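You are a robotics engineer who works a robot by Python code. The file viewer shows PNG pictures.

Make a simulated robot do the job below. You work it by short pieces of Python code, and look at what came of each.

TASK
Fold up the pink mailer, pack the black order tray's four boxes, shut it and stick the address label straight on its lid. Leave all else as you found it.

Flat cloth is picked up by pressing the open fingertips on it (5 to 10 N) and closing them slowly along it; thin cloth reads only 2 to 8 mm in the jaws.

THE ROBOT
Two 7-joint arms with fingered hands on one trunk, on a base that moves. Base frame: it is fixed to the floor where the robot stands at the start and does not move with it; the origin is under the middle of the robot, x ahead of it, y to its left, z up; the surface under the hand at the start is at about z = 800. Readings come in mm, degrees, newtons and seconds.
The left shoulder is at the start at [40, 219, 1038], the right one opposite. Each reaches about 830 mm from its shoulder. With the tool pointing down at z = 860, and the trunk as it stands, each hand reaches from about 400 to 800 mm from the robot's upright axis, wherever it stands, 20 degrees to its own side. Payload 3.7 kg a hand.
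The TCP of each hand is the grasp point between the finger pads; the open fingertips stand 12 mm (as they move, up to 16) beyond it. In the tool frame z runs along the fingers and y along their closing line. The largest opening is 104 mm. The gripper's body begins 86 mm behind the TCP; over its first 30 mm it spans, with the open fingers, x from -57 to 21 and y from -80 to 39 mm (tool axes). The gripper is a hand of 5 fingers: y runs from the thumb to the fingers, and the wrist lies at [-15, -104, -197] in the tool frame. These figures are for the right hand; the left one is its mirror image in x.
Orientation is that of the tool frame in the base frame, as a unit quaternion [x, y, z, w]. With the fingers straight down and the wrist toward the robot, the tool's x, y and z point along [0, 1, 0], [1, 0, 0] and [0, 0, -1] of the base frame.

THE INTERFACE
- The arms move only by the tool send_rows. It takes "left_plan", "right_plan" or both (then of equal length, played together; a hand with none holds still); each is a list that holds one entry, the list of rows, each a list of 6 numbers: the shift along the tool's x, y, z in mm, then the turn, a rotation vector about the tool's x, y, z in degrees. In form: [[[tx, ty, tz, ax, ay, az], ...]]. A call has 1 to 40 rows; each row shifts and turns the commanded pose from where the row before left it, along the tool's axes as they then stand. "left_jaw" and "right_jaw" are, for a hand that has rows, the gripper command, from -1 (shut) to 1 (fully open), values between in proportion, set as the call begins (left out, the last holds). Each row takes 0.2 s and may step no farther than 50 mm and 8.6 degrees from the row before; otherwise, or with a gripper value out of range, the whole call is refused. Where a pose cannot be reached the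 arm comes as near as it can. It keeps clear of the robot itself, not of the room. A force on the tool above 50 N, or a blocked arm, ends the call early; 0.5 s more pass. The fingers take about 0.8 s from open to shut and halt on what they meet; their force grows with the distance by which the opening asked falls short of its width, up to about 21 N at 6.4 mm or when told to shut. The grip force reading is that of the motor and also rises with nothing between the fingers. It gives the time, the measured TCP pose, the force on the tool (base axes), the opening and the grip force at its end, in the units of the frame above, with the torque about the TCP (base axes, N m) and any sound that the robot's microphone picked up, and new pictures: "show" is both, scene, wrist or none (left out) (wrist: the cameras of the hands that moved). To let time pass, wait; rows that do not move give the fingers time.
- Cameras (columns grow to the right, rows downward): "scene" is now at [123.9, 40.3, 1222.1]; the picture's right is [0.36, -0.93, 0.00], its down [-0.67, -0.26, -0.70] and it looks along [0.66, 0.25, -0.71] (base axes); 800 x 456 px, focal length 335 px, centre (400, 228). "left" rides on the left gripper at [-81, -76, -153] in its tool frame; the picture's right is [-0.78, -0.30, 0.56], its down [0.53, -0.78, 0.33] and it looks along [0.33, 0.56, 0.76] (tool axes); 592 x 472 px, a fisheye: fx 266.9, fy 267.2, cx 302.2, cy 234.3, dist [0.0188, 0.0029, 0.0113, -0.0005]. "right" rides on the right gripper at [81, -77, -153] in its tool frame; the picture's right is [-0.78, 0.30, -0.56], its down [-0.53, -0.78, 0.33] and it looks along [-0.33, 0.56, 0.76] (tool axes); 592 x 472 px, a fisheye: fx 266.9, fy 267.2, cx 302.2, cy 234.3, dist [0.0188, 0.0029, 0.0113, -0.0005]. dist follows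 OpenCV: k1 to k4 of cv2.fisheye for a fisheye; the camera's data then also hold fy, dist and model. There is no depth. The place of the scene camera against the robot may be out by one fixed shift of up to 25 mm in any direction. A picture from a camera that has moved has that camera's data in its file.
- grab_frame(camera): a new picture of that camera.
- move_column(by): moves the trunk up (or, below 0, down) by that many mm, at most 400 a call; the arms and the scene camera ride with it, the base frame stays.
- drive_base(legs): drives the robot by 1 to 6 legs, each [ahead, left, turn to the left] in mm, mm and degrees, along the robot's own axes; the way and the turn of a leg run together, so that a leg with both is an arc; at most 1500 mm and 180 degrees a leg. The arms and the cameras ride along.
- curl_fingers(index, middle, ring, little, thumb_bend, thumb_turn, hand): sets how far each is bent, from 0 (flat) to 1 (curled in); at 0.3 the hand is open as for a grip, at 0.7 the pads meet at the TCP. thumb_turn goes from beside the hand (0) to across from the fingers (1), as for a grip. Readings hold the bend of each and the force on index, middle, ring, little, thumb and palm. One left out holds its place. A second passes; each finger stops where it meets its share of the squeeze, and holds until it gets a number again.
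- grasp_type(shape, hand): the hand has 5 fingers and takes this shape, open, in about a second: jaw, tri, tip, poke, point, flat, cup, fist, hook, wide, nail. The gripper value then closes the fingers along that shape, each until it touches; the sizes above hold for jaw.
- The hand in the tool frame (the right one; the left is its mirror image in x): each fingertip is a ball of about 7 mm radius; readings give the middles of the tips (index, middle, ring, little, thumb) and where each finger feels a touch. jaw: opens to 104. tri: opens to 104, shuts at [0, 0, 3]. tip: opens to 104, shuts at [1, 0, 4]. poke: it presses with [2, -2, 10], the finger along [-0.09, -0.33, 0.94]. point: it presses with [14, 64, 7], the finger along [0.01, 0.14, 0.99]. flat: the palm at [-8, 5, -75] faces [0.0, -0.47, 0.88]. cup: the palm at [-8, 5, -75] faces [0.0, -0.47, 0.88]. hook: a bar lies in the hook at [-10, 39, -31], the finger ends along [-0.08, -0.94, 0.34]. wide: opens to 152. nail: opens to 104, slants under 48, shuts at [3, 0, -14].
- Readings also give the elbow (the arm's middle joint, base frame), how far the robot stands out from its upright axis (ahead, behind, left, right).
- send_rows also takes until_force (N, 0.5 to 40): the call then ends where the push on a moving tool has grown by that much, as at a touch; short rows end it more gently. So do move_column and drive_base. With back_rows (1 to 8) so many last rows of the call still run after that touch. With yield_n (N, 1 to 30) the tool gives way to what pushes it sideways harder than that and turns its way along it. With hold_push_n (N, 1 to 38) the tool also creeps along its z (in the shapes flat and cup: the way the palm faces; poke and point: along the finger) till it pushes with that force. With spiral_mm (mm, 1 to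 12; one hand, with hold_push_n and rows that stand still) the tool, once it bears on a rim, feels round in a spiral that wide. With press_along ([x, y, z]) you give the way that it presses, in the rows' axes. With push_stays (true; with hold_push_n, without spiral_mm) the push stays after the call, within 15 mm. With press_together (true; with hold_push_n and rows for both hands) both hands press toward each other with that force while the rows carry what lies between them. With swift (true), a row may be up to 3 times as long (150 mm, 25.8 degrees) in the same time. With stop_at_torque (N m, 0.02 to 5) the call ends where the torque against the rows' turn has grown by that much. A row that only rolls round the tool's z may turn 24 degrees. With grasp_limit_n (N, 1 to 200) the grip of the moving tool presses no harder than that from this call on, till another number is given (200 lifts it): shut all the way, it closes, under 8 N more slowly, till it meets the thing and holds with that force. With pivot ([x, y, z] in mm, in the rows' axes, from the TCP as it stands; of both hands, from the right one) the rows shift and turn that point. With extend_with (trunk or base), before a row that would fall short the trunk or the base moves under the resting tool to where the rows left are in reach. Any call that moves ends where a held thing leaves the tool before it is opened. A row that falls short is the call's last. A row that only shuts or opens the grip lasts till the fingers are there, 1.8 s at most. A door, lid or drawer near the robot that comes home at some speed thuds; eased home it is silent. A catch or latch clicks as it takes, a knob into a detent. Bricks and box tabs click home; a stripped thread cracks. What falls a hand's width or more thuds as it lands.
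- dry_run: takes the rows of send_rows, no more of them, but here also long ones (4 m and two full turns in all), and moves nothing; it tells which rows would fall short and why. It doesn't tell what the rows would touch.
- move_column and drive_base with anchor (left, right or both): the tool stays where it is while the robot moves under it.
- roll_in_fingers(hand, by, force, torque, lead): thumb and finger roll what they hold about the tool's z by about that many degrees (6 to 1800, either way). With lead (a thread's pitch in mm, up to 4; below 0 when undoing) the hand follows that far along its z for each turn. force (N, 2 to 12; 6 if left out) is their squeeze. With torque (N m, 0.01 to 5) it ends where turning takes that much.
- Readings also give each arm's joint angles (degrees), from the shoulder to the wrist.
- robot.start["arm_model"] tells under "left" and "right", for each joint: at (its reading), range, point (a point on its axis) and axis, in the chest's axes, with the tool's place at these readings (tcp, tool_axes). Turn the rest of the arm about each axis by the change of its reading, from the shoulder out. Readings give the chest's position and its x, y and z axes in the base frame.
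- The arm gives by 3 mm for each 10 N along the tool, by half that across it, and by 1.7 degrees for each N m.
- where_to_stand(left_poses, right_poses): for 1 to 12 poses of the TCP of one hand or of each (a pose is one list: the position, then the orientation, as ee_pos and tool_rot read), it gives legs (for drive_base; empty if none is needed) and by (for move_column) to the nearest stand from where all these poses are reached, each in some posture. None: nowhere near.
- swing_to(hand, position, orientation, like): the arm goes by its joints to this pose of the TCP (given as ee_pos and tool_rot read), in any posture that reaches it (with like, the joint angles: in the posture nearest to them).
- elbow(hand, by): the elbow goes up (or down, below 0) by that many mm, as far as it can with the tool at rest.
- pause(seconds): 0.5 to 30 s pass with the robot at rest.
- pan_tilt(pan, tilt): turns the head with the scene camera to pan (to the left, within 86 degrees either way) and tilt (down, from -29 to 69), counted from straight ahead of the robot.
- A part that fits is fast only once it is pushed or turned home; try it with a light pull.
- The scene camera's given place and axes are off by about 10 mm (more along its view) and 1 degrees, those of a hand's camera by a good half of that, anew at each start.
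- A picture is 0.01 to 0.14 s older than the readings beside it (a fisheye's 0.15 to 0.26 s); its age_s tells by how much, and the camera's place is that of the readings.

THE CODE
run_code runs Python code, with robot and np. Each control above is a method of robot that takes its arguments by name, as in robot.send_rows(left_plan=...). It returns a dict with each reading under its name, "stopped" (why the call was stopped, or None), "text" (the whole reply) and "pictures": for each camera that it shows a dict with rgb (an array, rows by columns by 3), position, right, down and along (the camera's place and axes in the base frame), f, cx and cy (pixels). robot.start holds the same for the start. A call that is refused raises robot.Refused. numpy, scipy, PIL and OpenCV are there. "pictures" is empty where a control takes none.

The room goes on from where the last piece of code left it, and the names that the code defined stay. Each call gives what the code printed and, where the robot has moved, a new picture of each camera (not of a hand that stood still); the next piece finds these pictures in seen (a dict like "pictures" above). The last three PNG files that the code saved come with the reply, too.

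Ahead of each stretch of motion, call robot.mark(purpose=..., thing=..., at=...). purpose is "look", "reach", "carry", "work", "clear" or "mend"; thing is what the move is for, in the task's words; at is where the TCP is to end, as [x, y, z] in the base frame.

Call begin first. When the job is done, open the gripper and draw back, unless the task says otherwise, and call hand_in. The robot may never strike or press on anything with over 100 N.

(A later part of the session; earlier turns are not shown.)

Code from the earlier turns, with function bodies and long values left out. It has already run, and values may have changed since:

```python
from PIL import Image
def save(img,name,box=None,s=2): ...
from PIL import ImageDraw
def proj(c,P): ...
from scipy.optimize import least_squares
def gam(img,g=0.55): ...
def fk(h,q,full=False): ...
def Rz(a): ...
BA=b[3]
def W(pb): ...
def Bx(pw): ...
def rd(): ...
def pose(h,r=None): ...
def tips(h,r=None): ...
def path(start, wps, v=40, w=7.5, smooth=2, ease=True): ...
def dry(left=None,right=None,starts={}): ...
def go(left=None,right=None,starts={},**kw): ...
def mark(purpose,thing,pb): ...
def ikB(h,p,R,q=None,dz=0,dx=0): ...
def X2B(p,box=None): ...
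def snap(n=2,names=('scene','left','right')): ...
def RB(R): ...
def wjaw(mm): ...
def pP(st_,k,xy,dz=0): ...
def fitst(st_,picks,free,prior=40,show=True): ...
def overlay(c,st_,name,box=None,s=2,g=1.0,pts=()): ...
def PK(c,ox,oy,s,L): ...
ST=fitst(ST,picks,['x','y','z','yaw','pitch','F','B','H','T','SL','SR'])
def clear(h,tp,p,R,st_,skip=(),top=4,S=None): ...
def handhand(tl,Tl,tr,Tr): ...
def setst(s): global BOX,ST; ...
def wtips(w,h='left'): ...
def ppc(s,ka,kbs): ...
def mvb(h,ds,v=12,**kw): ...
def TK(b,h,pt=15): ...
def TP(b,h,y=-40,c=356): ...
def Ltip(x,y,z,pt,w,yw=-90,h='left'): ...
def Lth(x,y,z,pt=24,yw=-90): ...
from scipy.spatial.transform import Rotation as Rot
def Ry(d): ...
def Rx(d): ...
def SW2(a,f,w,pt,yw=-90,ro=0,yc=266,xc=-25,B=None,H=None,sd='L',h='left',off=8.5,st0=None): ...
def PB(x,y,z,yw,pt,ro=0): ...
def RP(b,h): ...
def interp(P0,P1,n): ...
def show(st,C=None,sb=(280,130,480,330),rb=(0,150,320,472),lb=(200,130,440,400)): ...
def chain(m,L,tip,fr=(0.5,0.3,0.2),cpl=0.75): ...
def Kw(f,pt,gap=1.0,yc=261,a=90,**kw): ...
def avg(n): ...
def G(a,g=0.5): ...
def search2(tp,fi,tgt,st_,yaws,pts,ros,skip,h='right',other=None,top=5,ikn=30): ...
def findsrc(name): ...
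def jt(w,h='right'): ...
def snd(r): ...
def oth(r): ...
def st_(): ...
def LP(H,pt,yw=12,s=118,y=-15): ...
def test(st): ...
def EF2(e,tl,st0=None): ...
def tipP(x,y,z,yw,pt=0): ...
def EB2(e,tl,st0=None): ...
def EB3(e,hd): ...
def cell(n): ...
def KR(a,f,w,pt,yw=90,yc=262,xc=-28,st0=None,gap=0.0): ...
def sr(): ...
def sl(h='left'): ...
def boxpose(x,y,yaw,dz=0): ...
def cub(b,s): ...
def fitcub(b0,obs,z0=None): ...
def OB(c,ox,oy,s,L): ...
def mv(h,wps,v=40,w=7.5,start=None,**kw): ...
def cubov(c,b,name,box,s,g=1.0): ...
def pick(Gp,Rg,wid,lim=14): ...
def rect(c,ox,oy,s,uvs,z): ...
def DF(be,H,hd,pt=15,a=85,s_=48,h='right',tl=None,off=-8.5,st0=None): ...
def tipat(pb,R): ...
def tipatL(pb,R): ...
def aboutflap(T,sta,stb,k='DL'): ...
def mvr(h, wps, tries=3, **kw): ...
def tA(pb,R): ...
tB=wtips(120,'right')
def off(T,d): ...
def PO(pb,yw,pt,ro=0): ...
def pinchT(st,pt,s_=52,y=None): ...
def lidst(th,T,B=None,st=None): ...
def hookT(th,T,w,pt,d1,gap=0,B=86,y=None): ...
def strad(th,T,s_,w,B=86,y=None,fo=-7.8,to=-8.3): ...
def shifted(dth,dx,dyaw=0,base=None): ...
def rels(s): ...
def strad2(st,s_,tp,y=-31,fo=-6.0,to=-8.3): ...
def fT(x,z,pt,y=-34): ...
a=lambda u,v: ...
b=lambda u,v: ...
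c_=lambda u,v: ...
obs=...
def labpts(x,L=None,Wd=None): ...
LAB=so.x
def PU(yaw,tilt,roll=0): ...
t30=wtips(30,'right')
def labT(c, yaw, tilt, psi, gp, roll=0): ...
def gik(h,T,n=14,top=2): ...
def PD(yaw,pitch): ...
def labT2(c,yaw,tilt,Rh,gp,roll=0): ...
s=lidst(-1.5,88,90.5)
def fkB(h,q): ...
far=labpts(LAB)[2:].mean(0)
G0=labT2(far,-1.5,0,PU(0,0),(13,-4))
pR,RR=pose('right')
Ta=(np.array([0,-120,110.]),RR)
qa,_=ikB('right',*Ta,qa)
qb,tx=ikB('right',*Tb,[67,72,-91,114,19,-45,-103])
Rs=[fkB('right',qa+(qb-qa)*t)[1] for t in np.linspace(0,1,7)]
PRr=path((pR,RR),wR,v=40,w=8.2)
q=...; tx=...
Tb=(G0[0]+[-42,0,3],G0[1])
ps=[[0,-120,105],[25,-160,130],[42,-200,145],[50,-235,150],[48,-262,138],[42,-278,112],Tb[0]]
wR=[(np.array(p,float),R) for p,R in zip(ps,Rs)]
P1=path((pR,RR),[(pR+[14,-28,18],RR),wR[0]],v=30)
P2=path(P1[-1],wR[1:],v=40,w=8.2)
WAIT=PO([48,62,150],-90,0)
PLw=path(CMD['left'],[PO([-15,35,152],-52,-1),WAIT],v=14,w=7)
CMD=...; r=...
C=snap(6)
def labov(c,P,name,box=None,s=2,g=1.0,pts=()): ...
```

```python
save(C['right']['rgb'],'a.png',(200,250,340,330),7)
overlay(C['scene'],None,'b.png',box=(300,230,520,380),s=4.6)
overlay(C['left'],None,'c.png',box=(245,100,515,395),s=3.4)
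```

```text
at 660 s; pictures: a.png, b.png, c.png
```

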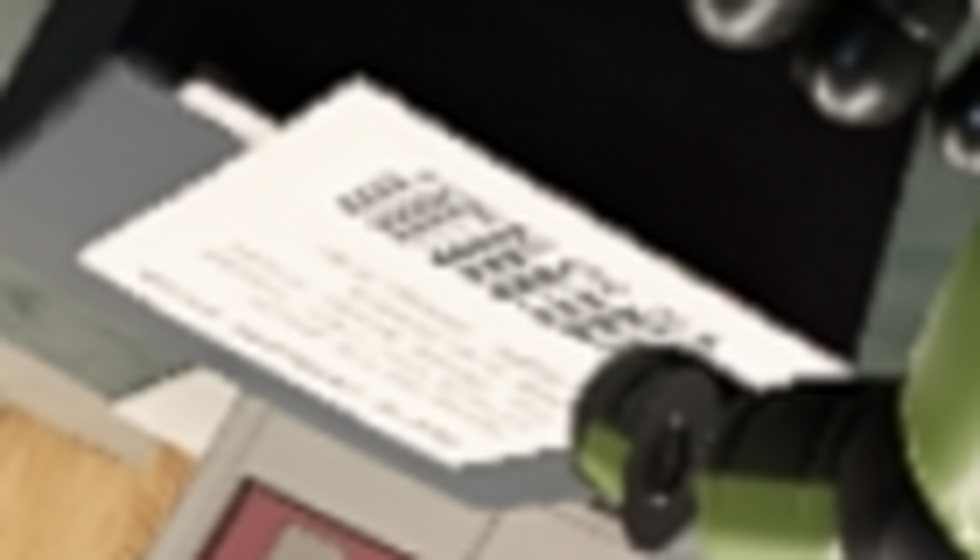

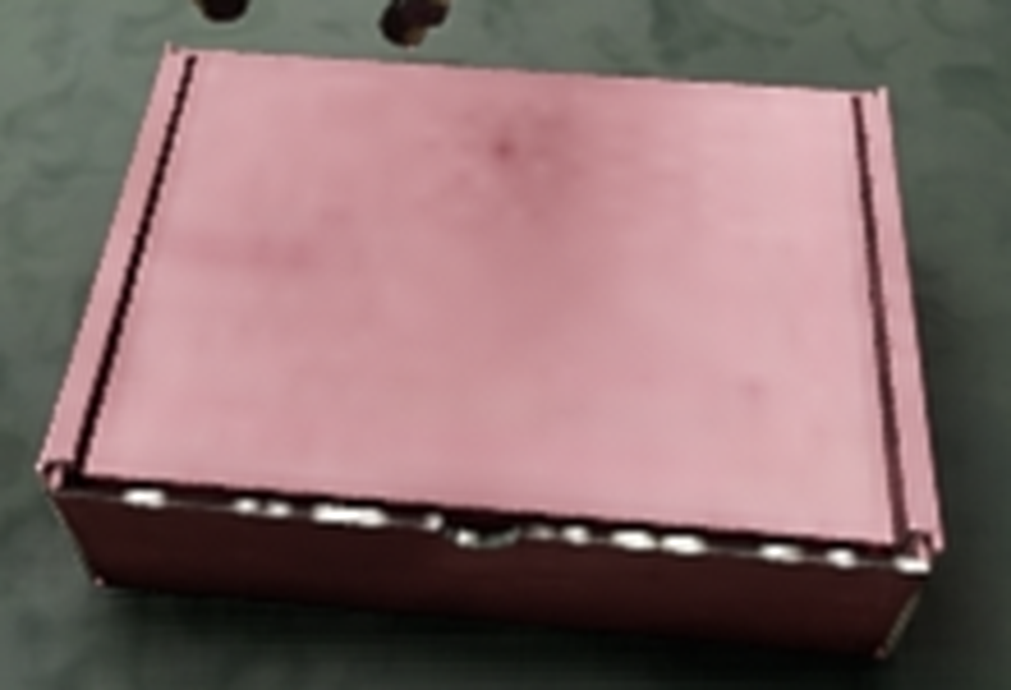

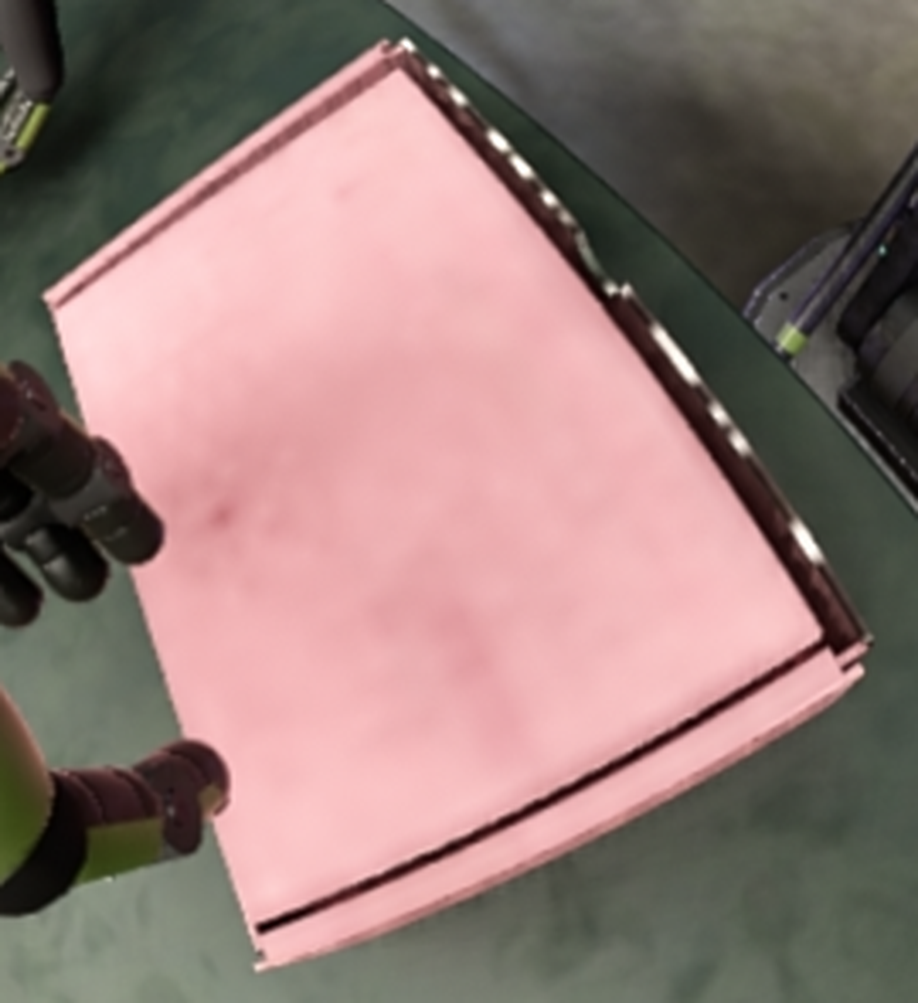

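```python
pk=PK(C['scene'],300,230,4.6,[('H',(313.3,113),(84,473)),('H',(313.3,-113),(893,540)),('H',(161,113),(197,57)),('H',(161,-113),(851,97)),('base',(-80,123.5),(97,585)),('base',(-80,-123.5),(880,657)),('F',(-158.8,-121),(930,570))])
pk+=PK(C['left'],245,100,3.4,[('H',(313.3,-113),(402,68)),('H',(313.3,113),(823,634)),('H',(161,113),(257,924)),('H',(161,-113),(62,308)),('F',(-158.8,121),(873,642)),('F',(-158.8,-121),(408,42))])
s=fitst(ST,pk,['x','y','yaw','F','B','H']); setst(s); print('theta',180-s['B']-s['H'])
LID=pP(s,'H',[(313.3,113),(313.3,-113),(159.3,-113),(159.3,113)],-1.6); print(LID.round(1))
d=lambda u,v:np.array([200+u/7,250+v/7]); e=lambda u,v:np.array([480+u/4,130+v/4])
obs2=obs+[(C['right'],1,d(360,73)),(C['right'],2,d(72,259)),(C['right'],3,d(462,469))]*2+[(C['scene'],0,e(391,344)),(C['scene'],2,e(476,181)),(C['scene'],3,e(314,177))]
so=least_squares(lambda x:np.r_[np.concatenate([proj(c,W(labpts(x)[i]))-uv for c,i,uv in obs2]),x[4:6]*0.5],LAB,loss='soft_l1')
LAB=so.x; print(LAB.round(1),np.hypot(*so.fun[:-2].reshape(-1,2).T).round(1)); print(labpts(LAB).round(1))
nr=labpts(LAB)[:2].mean(0); Rl=Rot.from_euler('z',LAB[3],degrees=True).as_matrix()
G0=(nr+Rl@np.array([13-4,-4,0.5]),PU(LAB[3],0)); print(G0[0])
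r=mv('right',[(G0[0]+[-12,0,0.5],G0[1]),G0],v=12)
print(pose('right')[0].round(1),tips('right').round(1).tolist(),r['right_finger forces'])
C=snap(3)
labov(C['scene'],[labpts(LAB)],'a.png',(520,150,680,280),6,pts=tips('right'))
labov(C['right'],[labpts(LAB)],'b.png',(150,170,420,380),3.6,pts=tips('right'))
labov(C['left'],[labpts(LAB)],'c.png',(150,90,290,210),7,pts=tips('right'))
```

```text
{'x': -70.3, 'y': 51.7, 'yaw': -4.8, 'F': 86.0, 'B': 92.1, 'H': 89.6} res [1.7 1.  1.  1.4 0.4 1.5 1.2 0.5 1.8 2.3 0.3 1.9 1.3]
theta -1.7227304072088572
[[-137.5  170.7   78.2]
 [-156.4  -54.5   78.2]
 [  -3.   -67.3   82.8]
 [  15.9  157.9   82.8]]
[ 139.3 -280.5   75.    -1.3    0.     1.1  117.5   78. ] [0.3 2.4 0.8 0.2 1.  1.  3.1 1.7 2.8 1.8 0.6 1.4 0.6 1.4 1.4 0.6 1.4 0.2 1.2 0.6]
[[  81.5 -240.1   75.8]
 [  79.6 -318.1   74.3]
 [ 197.1 -320.8   74.2]
 [ 199.  -242.8   75.7]]
[  89.4 -283.3   75.6]
[  89.4 -285.5   77.7] [[92.9, -291.2, 53.9], [93.0, -274.6, 54.5], [89.8, -259.0, 53.3], [78.5, -242.0, 50.8], [92.7, -285.4, 102.8]] [0.0, 0.0, 0.0, 0.1, 0.0, 0.1]
at 661 s; pictures: scene, right, a.png, b.png, c.png
```

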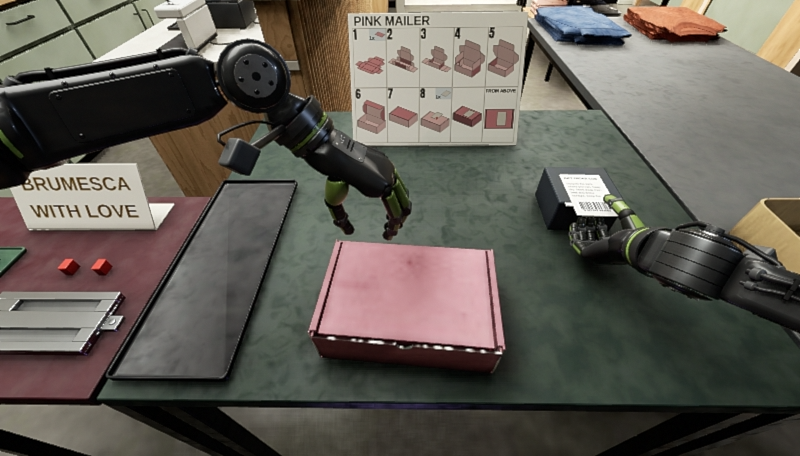

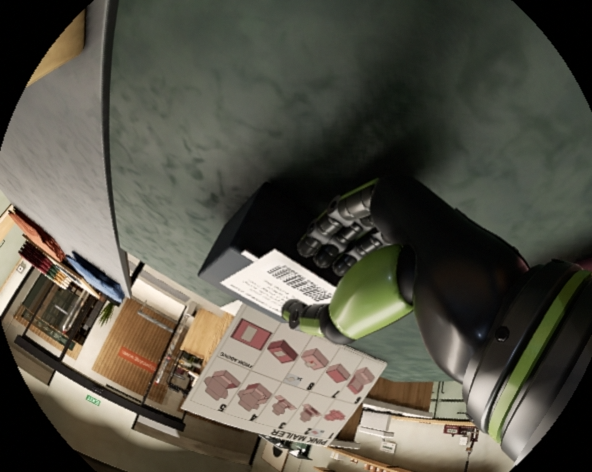

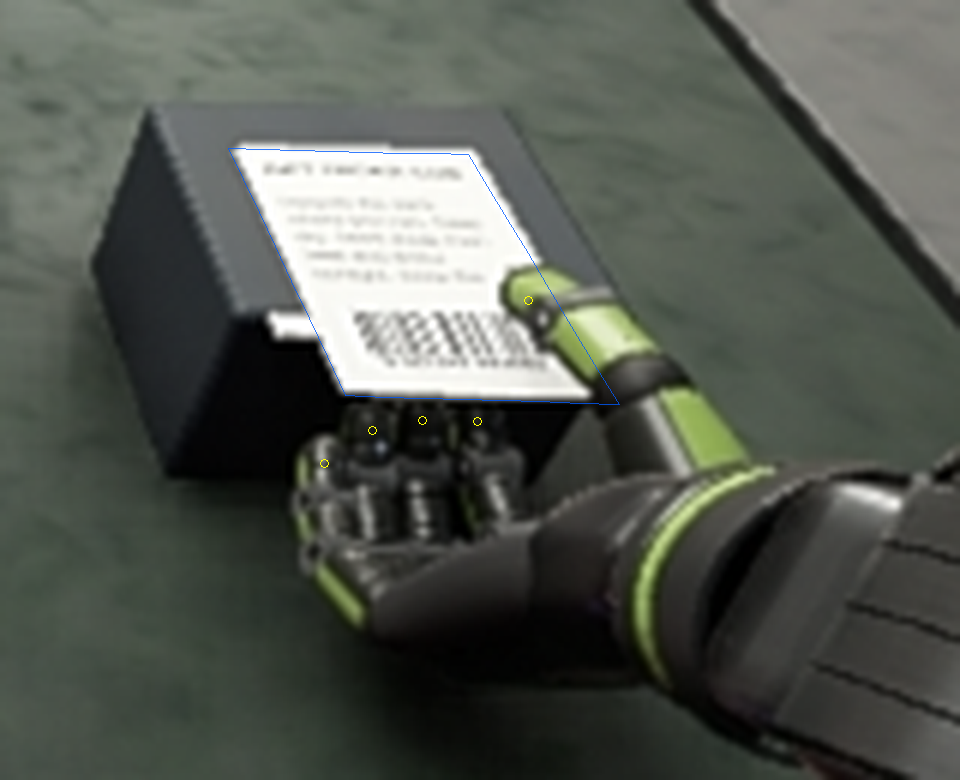

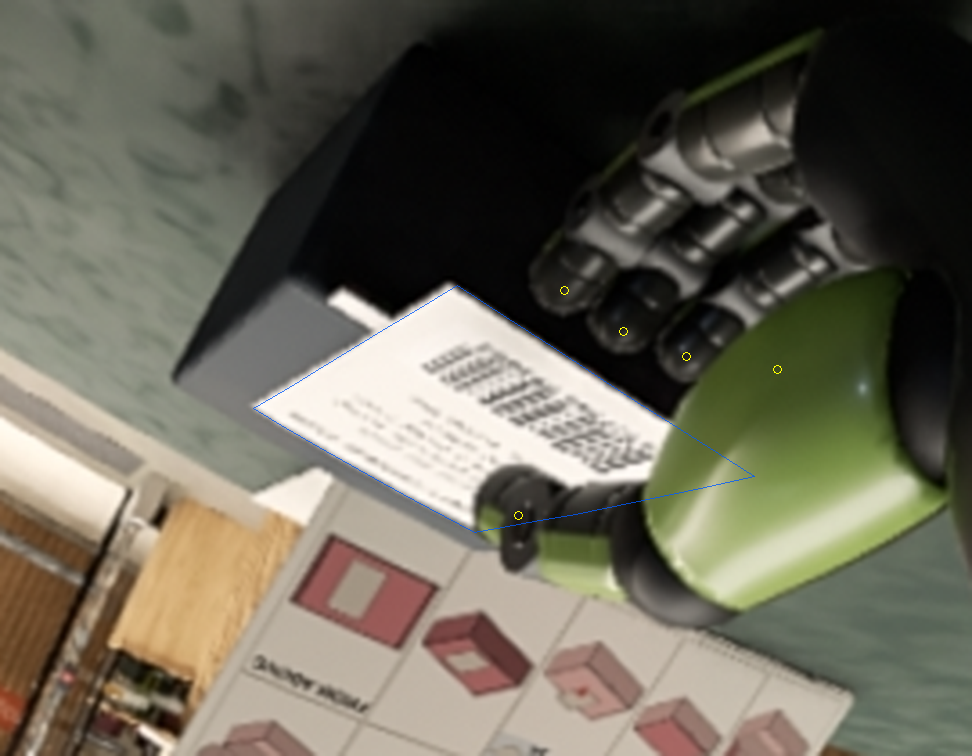

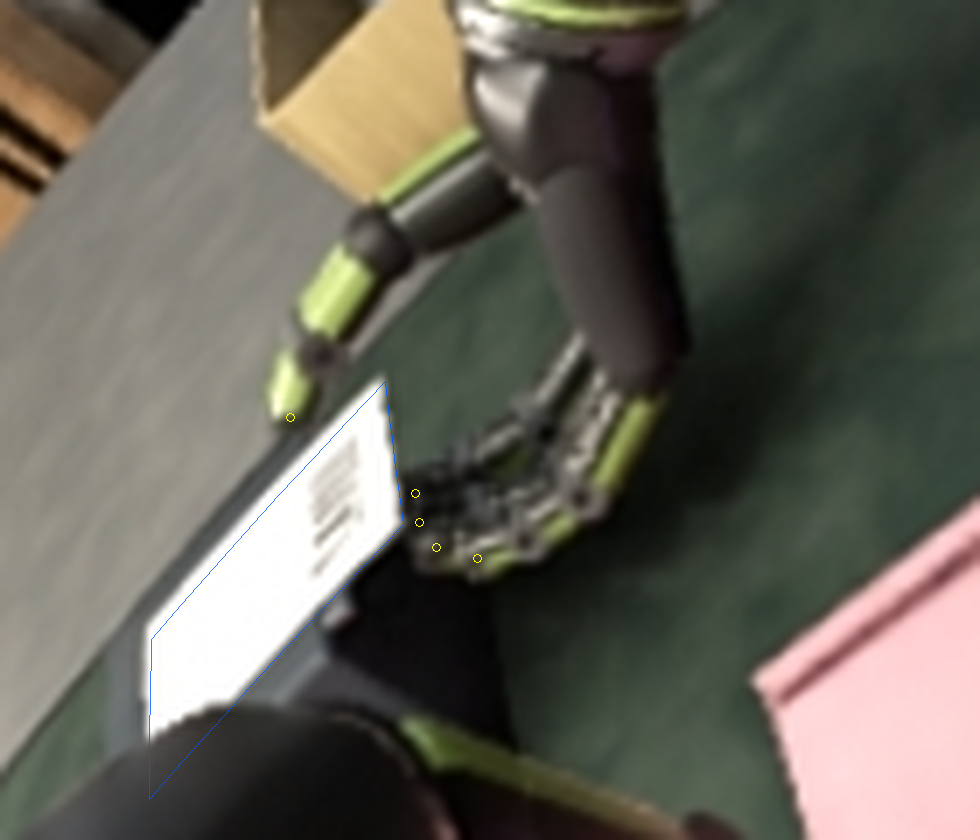

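```python
mark('reach','address label',G0[0]+[0,0,-1])
p0,R0=CMD['right']; P=[(p0+[0.3,0,-0.6],R0),(p0+[0.5,0,-1.2],R0),(p0+[0.5,0,-1.2],R0),(p0+[0.5,0,-1.2],R0),(p0+[0.5,0,-1.2],R0)]
r=go(right=P,starts={'right':CMD['right']},right_jaw=-1,grasp_limit_n=10); CMD['right']=P[-1] if r['stopped'] is None else None
def srr():
    r=rd(); print(r['stopped'],oth(r),'w',r['right_grip_width'],'F',(np.array(r['right_wrist_force'])@Rz(BA)).round(1),r['right_finger forces'],pose('right')[0].round(1),tips('right').round(1).tolist(),r['right_touch'])
srr()
C=snap(3)
labov(C['scene'],[labpts(LAB)],'a.png',(520,150,680,280),6)
labov(C['right'],[labpts(LAB)],'b.png',(150,170,420,380),3.6)
labov(C['left'],[labpts(LAB)],'c.png',(150,90,290,210),7)
```

```text
None [] w 0.0 F [ 1.5 -2.3 -0.3] [4.5, 2.5, 0.2, 0.0, 7.2, 0.0] [  90.8 -284.9   74.7] [[95.7, -291.3, 71.6], [94.5, -273.7, 70.4], [92.6, -257.7, 75.0], [81.1, -241.5, 72.5], [92.6, -285.0, 81.3]] [[6.0, -0.7, 3.3], [-11.1, -0.9, 5.0], None, None, [0.2, -1.6, 2.3]]
at 664 s; pictures: scene, right, a.png, b.png, c.png
```

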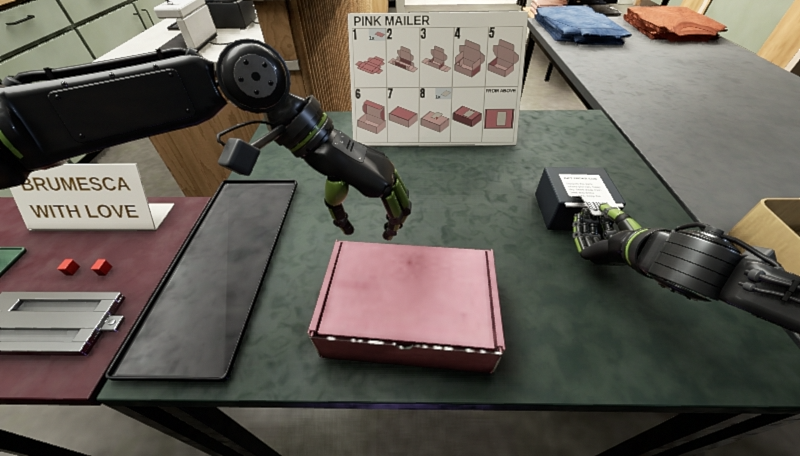

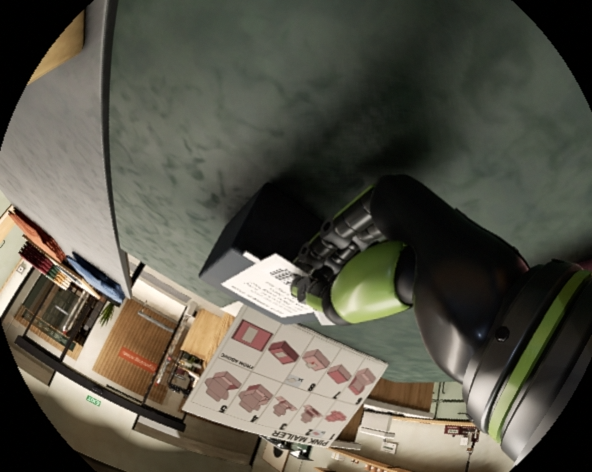

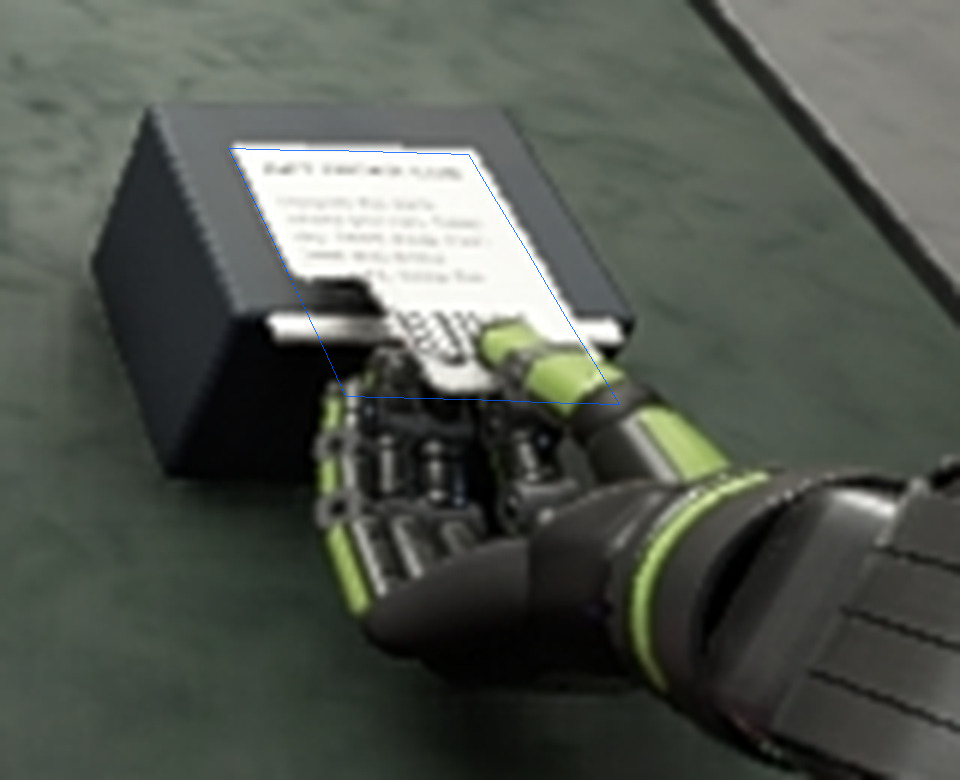

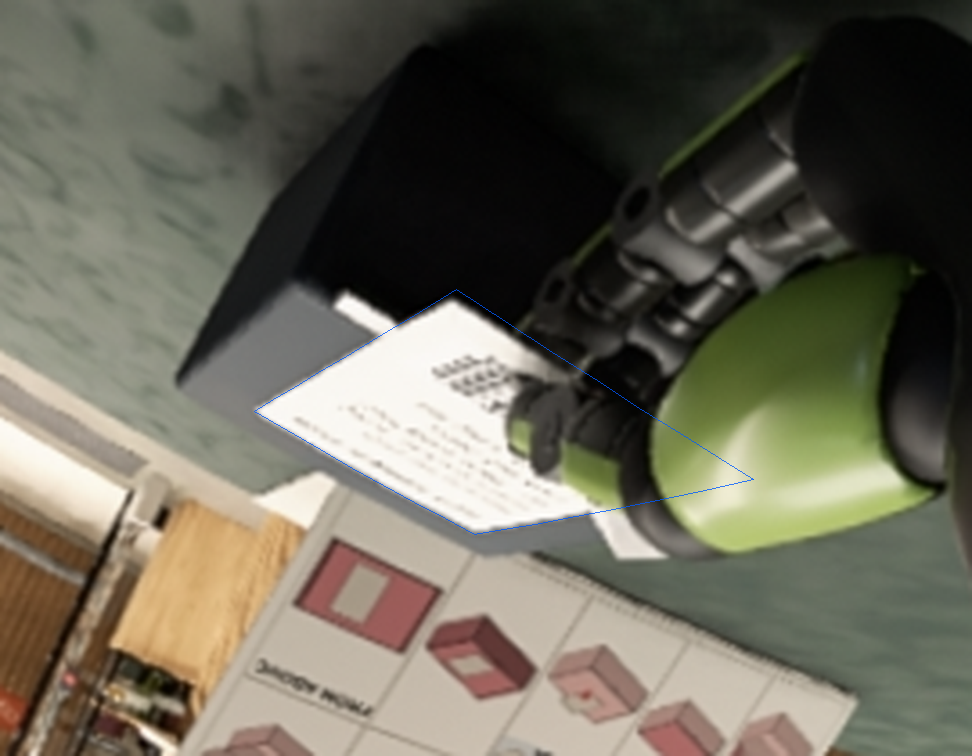

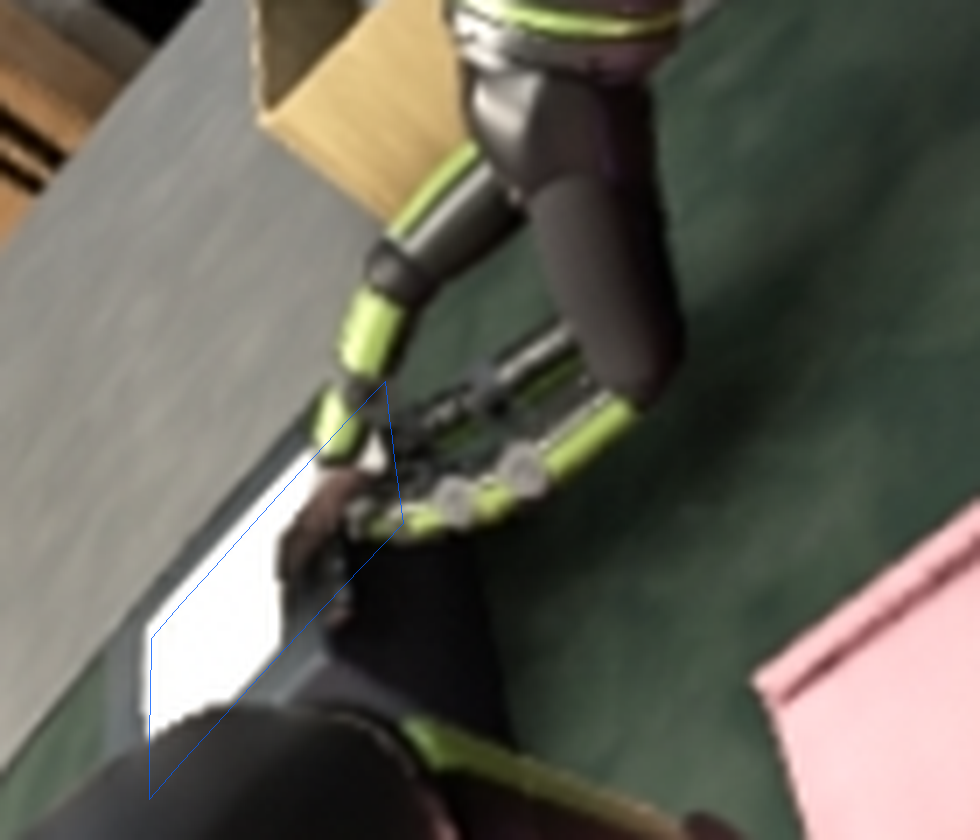

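```python
C=snap(16)
save(gam(C['scene']['rgb'],0.7),'a.png',(555,180,635,240),12)
save(gam(C['right']['rgb'],0.7),'b.png',(230,230,360,340),7.5)
save(gam(C['left']['rgb'],0.7),'c.png',(165,135,245,200),12)
print(rd()['right_bend'])
```

```text
[0.71, 0.71, 0.72, 0.72, 0.69, 1.0]
at 664 s; pictures: a.png, b.png, c.png
```

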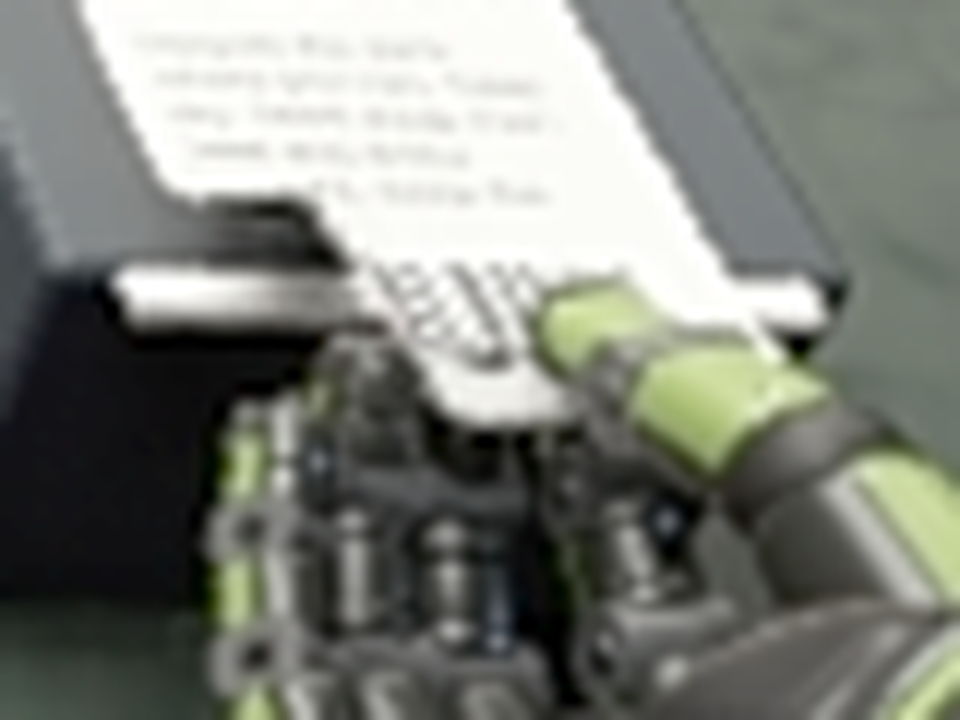

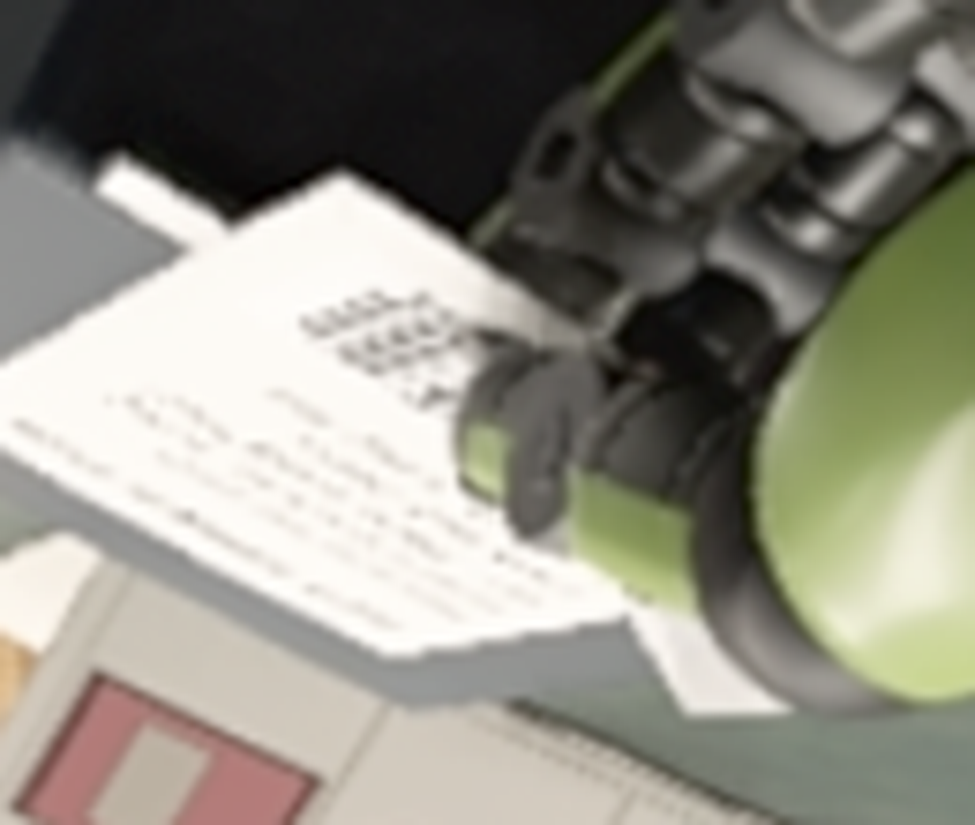

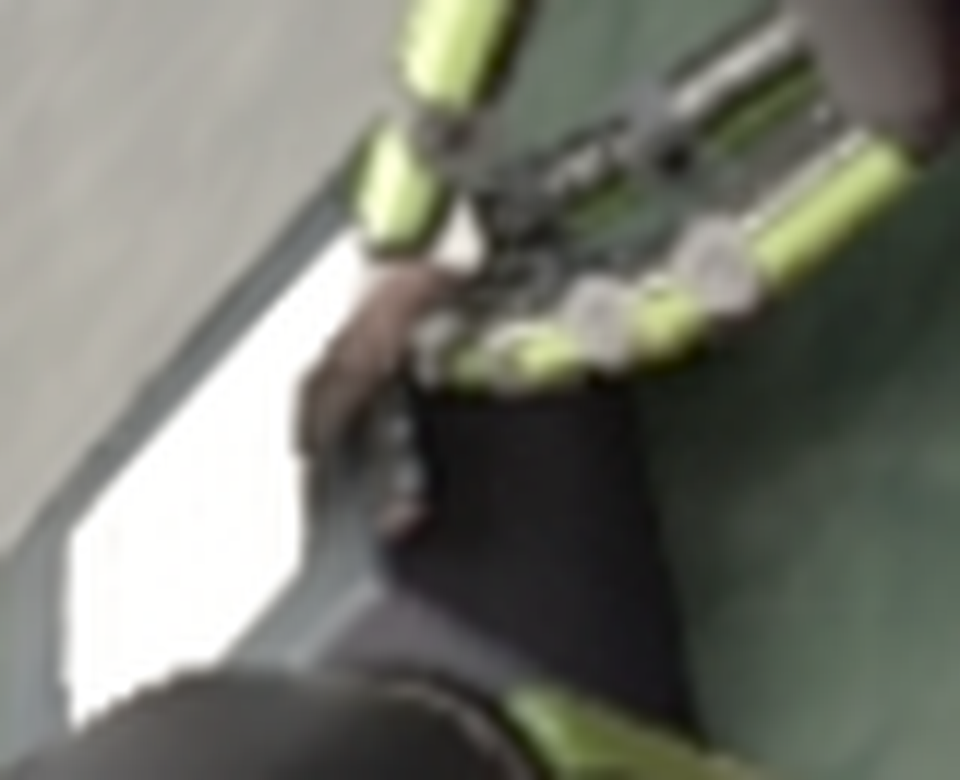

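```python
p0,R0=CMD['right']
mark('carry','address label',p0+[-14,0,14])
r=mv('right',[(p0+[-12,0.3,12],R0)],v=4,until_force=6)
srr()
C=snap(4)
labov(C['scene'],[labpts(LAB)],'a.png',(520,150,680,280),6)
labov(C['right'],[labpts(LAB)],'b.png',(150,170,420,380),3.6)
labov(C['left'],[labpts(LAB)],'c.png',(150,90,290,210),7)
```

```text
None [] w 0.0 F [-0.2  0.8  0.5] [5.1, 2.4, 0.1, 0.0, 7.5, 0.0] [  78.  -283.6   87.9] [[82.9, -289.9, 84.8], [81.7, -272.4, 83.6], [79.8, -256.3, 88.2], [68.4, -240.1, 85.7], [79.8, -283.6, 94.5]] [[6.1, -1.1, 3.9], [-10.9, -0.4, 3.1], None, None, [0.2, -1.5, 3.0]]
at 665 s; pictures: scene, right, a.png, b.png, c.png
```

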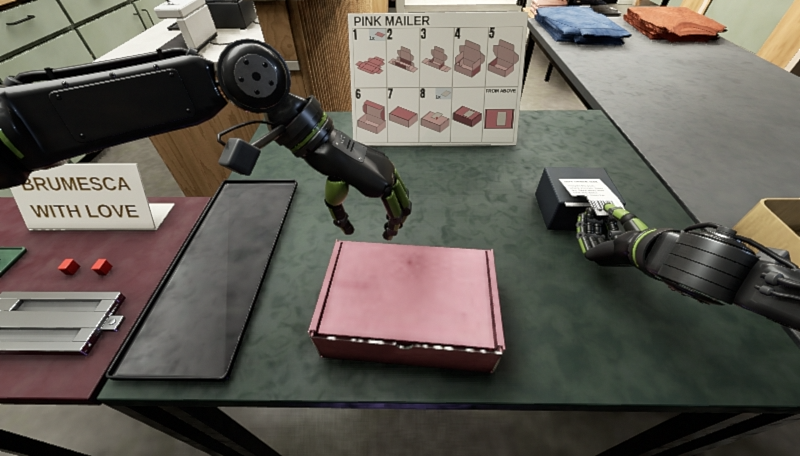

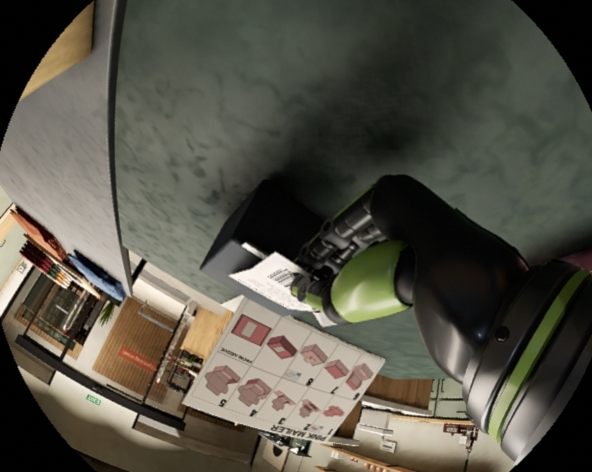

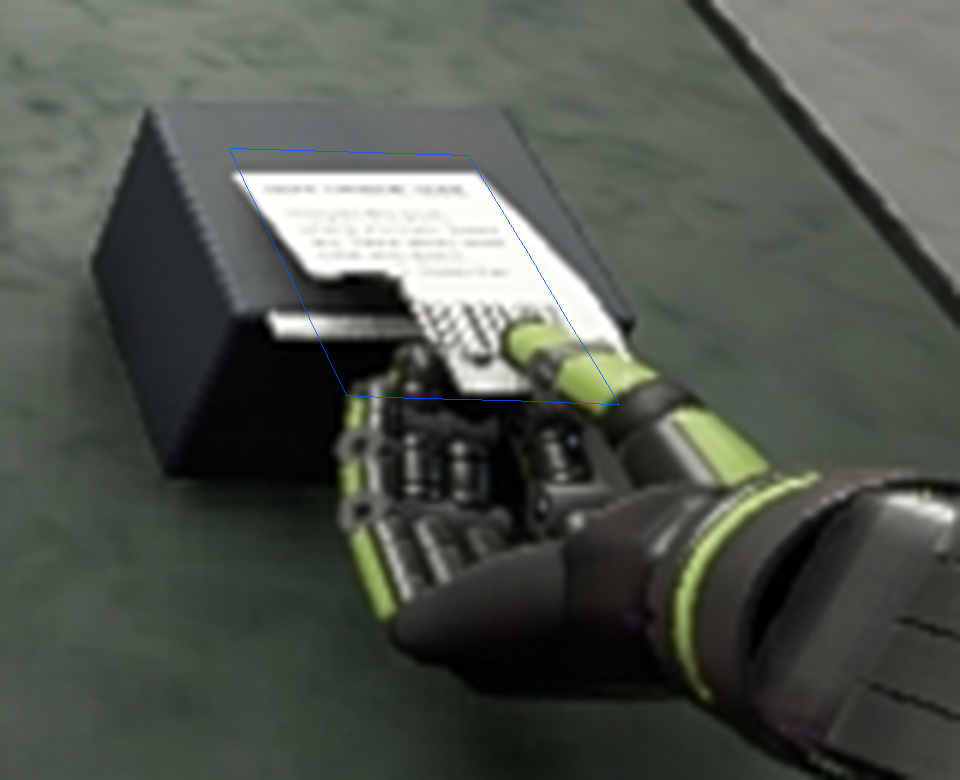

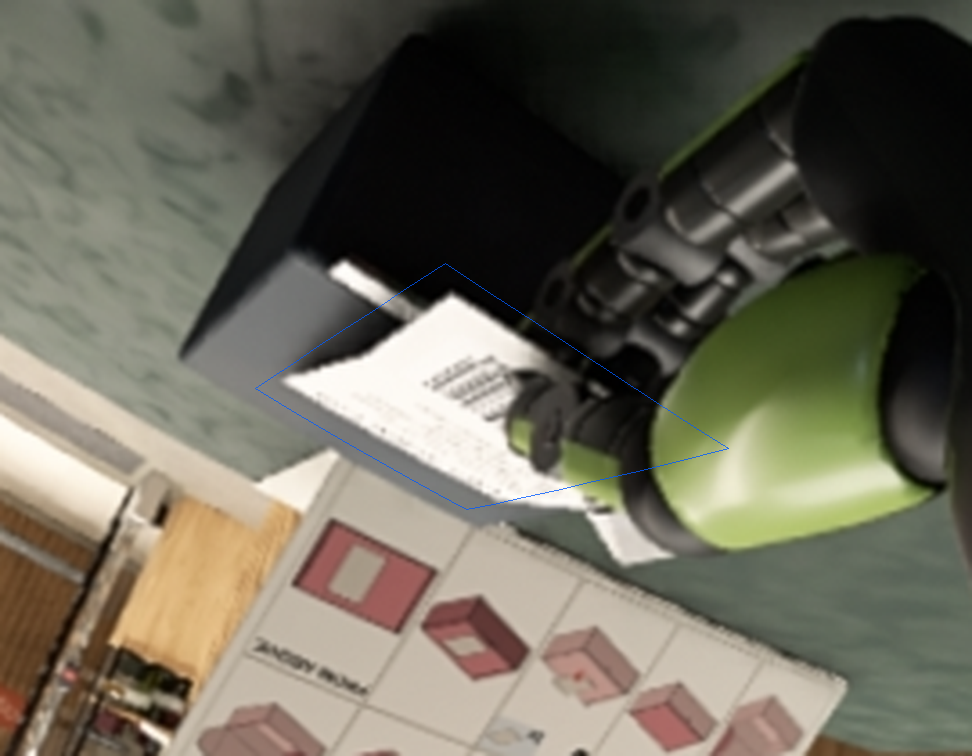

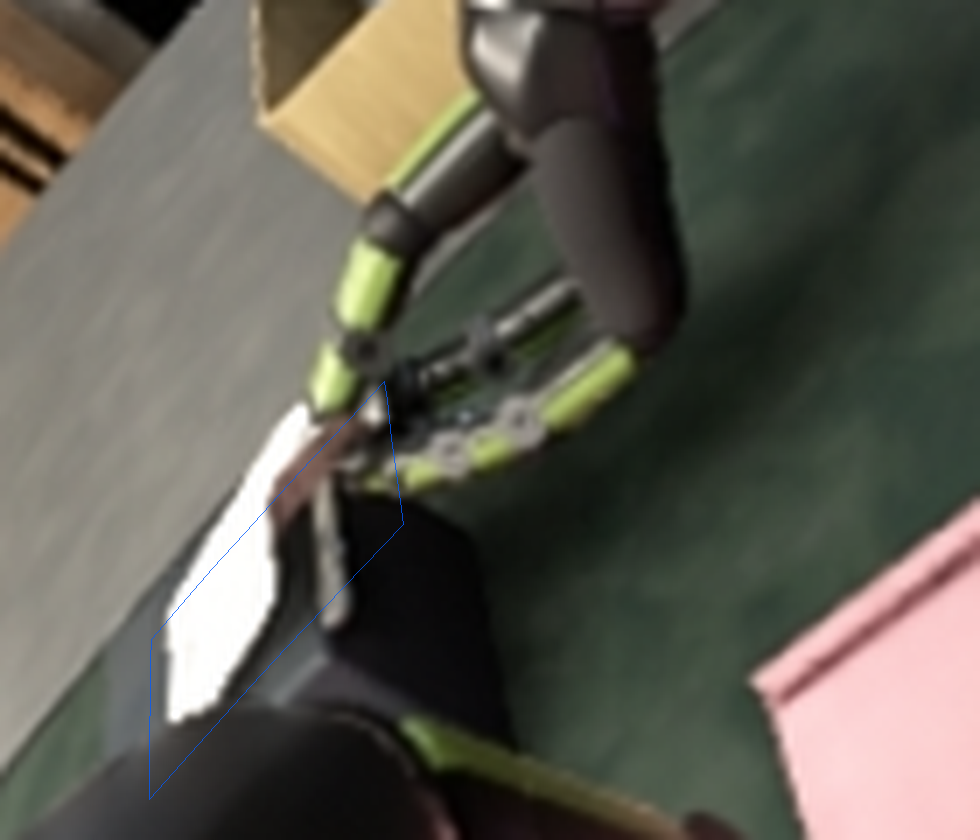

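```python
p0,R0=CMD['right']
Rp=RB(PU(0,0)); PRE=(X2B([-42,-62,176]),Rp)
w=[(p0+[-6,2,45],R0),(p0+[-30,40,88],R0),PRE]
P=path((p0,R0),w,v=26,w=5); q=None
for T in P[::3]+P[-1:]:
    q,tx=ikB('right',*T,q); print(T[0].round(0),handhand(wtips(40,'left'),CMD['left'],wtips(0,'right'),T),tx)
d_=dry(right=P,starts={'right':(p0,R0)})
if 'every row is in reach' in d_['text']:
    mark('carry','address label',PRE[0])
    r=go(right=P,starts={'right':(p0,R0)}); CMD['right']=P[-1] if r['stopped'] is None else None
    srr(); print(r['right_joint angles'])
C=snap(6)
save(C['scene']['rgb'],'a.png',(300,150,620,400),3)
save(C['right']['rgb'],'b.png',(130,130,420,400),3.4)
save(C['left']['rgb'],'c.png',(180,40,520,400),2.8)
```

```text
[  76. -282.   99.] (282.6, 'm1', 'wrist') e   0 a  0 mar  26 q[  53.   73.  -71.  118.   23.  -50. -111.] elb[-336. -454.  259.] wr[-121. -263.  203.]
[  56. -256.  160.] (250.2, 'm1', 'palm') e   0 a  0 mar  16 q[  63.   75.  -72.  128.   31.  -60. -112.] elb[-334. -457.  279.] wr[-141. -236.  264.]
[  17. -199.  175.] (199.8, 'm1', 'l1') e   0 a  0 mar   5 q[  68.   69.  -76.  139.   28.  -76. -103.] elb[-302. -444.  275.] wr[-179. -178.  279.]
[ -25. -138.  175.] (142.7, 'm1', 'l3') e   9 a  1 mar   0 q[ 79.  54. -90. 144.  27. -93. -88.] elb[-230. -401.  283.] wr[-210. -108.  281.]
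[-68. -78. 176.] (100.8, 'i1', 'l3') e  16 a  4 mar   0 q[ 112.   23. -121.  144.   44.  -96.  -48.] elb[-147. -264.  422.] wr[-247.  -27.  280.]
[-110.  -17.  176.] (83.7, 'i1', 'r3') e   7 a  2 mar   0 q[ 123.   -2. -121.  144.   60.  -92.  -25.] elb[-159. -126.  487.] wr[-300.   27.  279.]
[-117.   -7.  176.] (83.9, 'i1', 'r3') e   4 a  1 mar   0 q[ 124.   -5. -119.  144.   62.  -93.  -23.] elb[-162. -112.  488.] wr[-310.   33.  280.]
dry: right hand would fall short: row 10, 11, 12, 13, 14, 15, 16, 17 (row 10: joint 4 at its end (1 is at the shoulder); short by 25.0 mm and 0.0 degrees; the last pose is in reach with the trunk moved by 50.0 mm; with extend_with the robot looks for a place from which the rows are in reach)
right fingertips at the last pose, as now bent (base frame): [[378.0, 280.0, 973.0], [381.0, 297.0, 972.0], [383.0, 313.0, 976.0], [374.0, 331.0, 974.0], [378.0, 286.0, 983.0]]
at 665 s; pictures: scene, a.png, b.png, c.png
```

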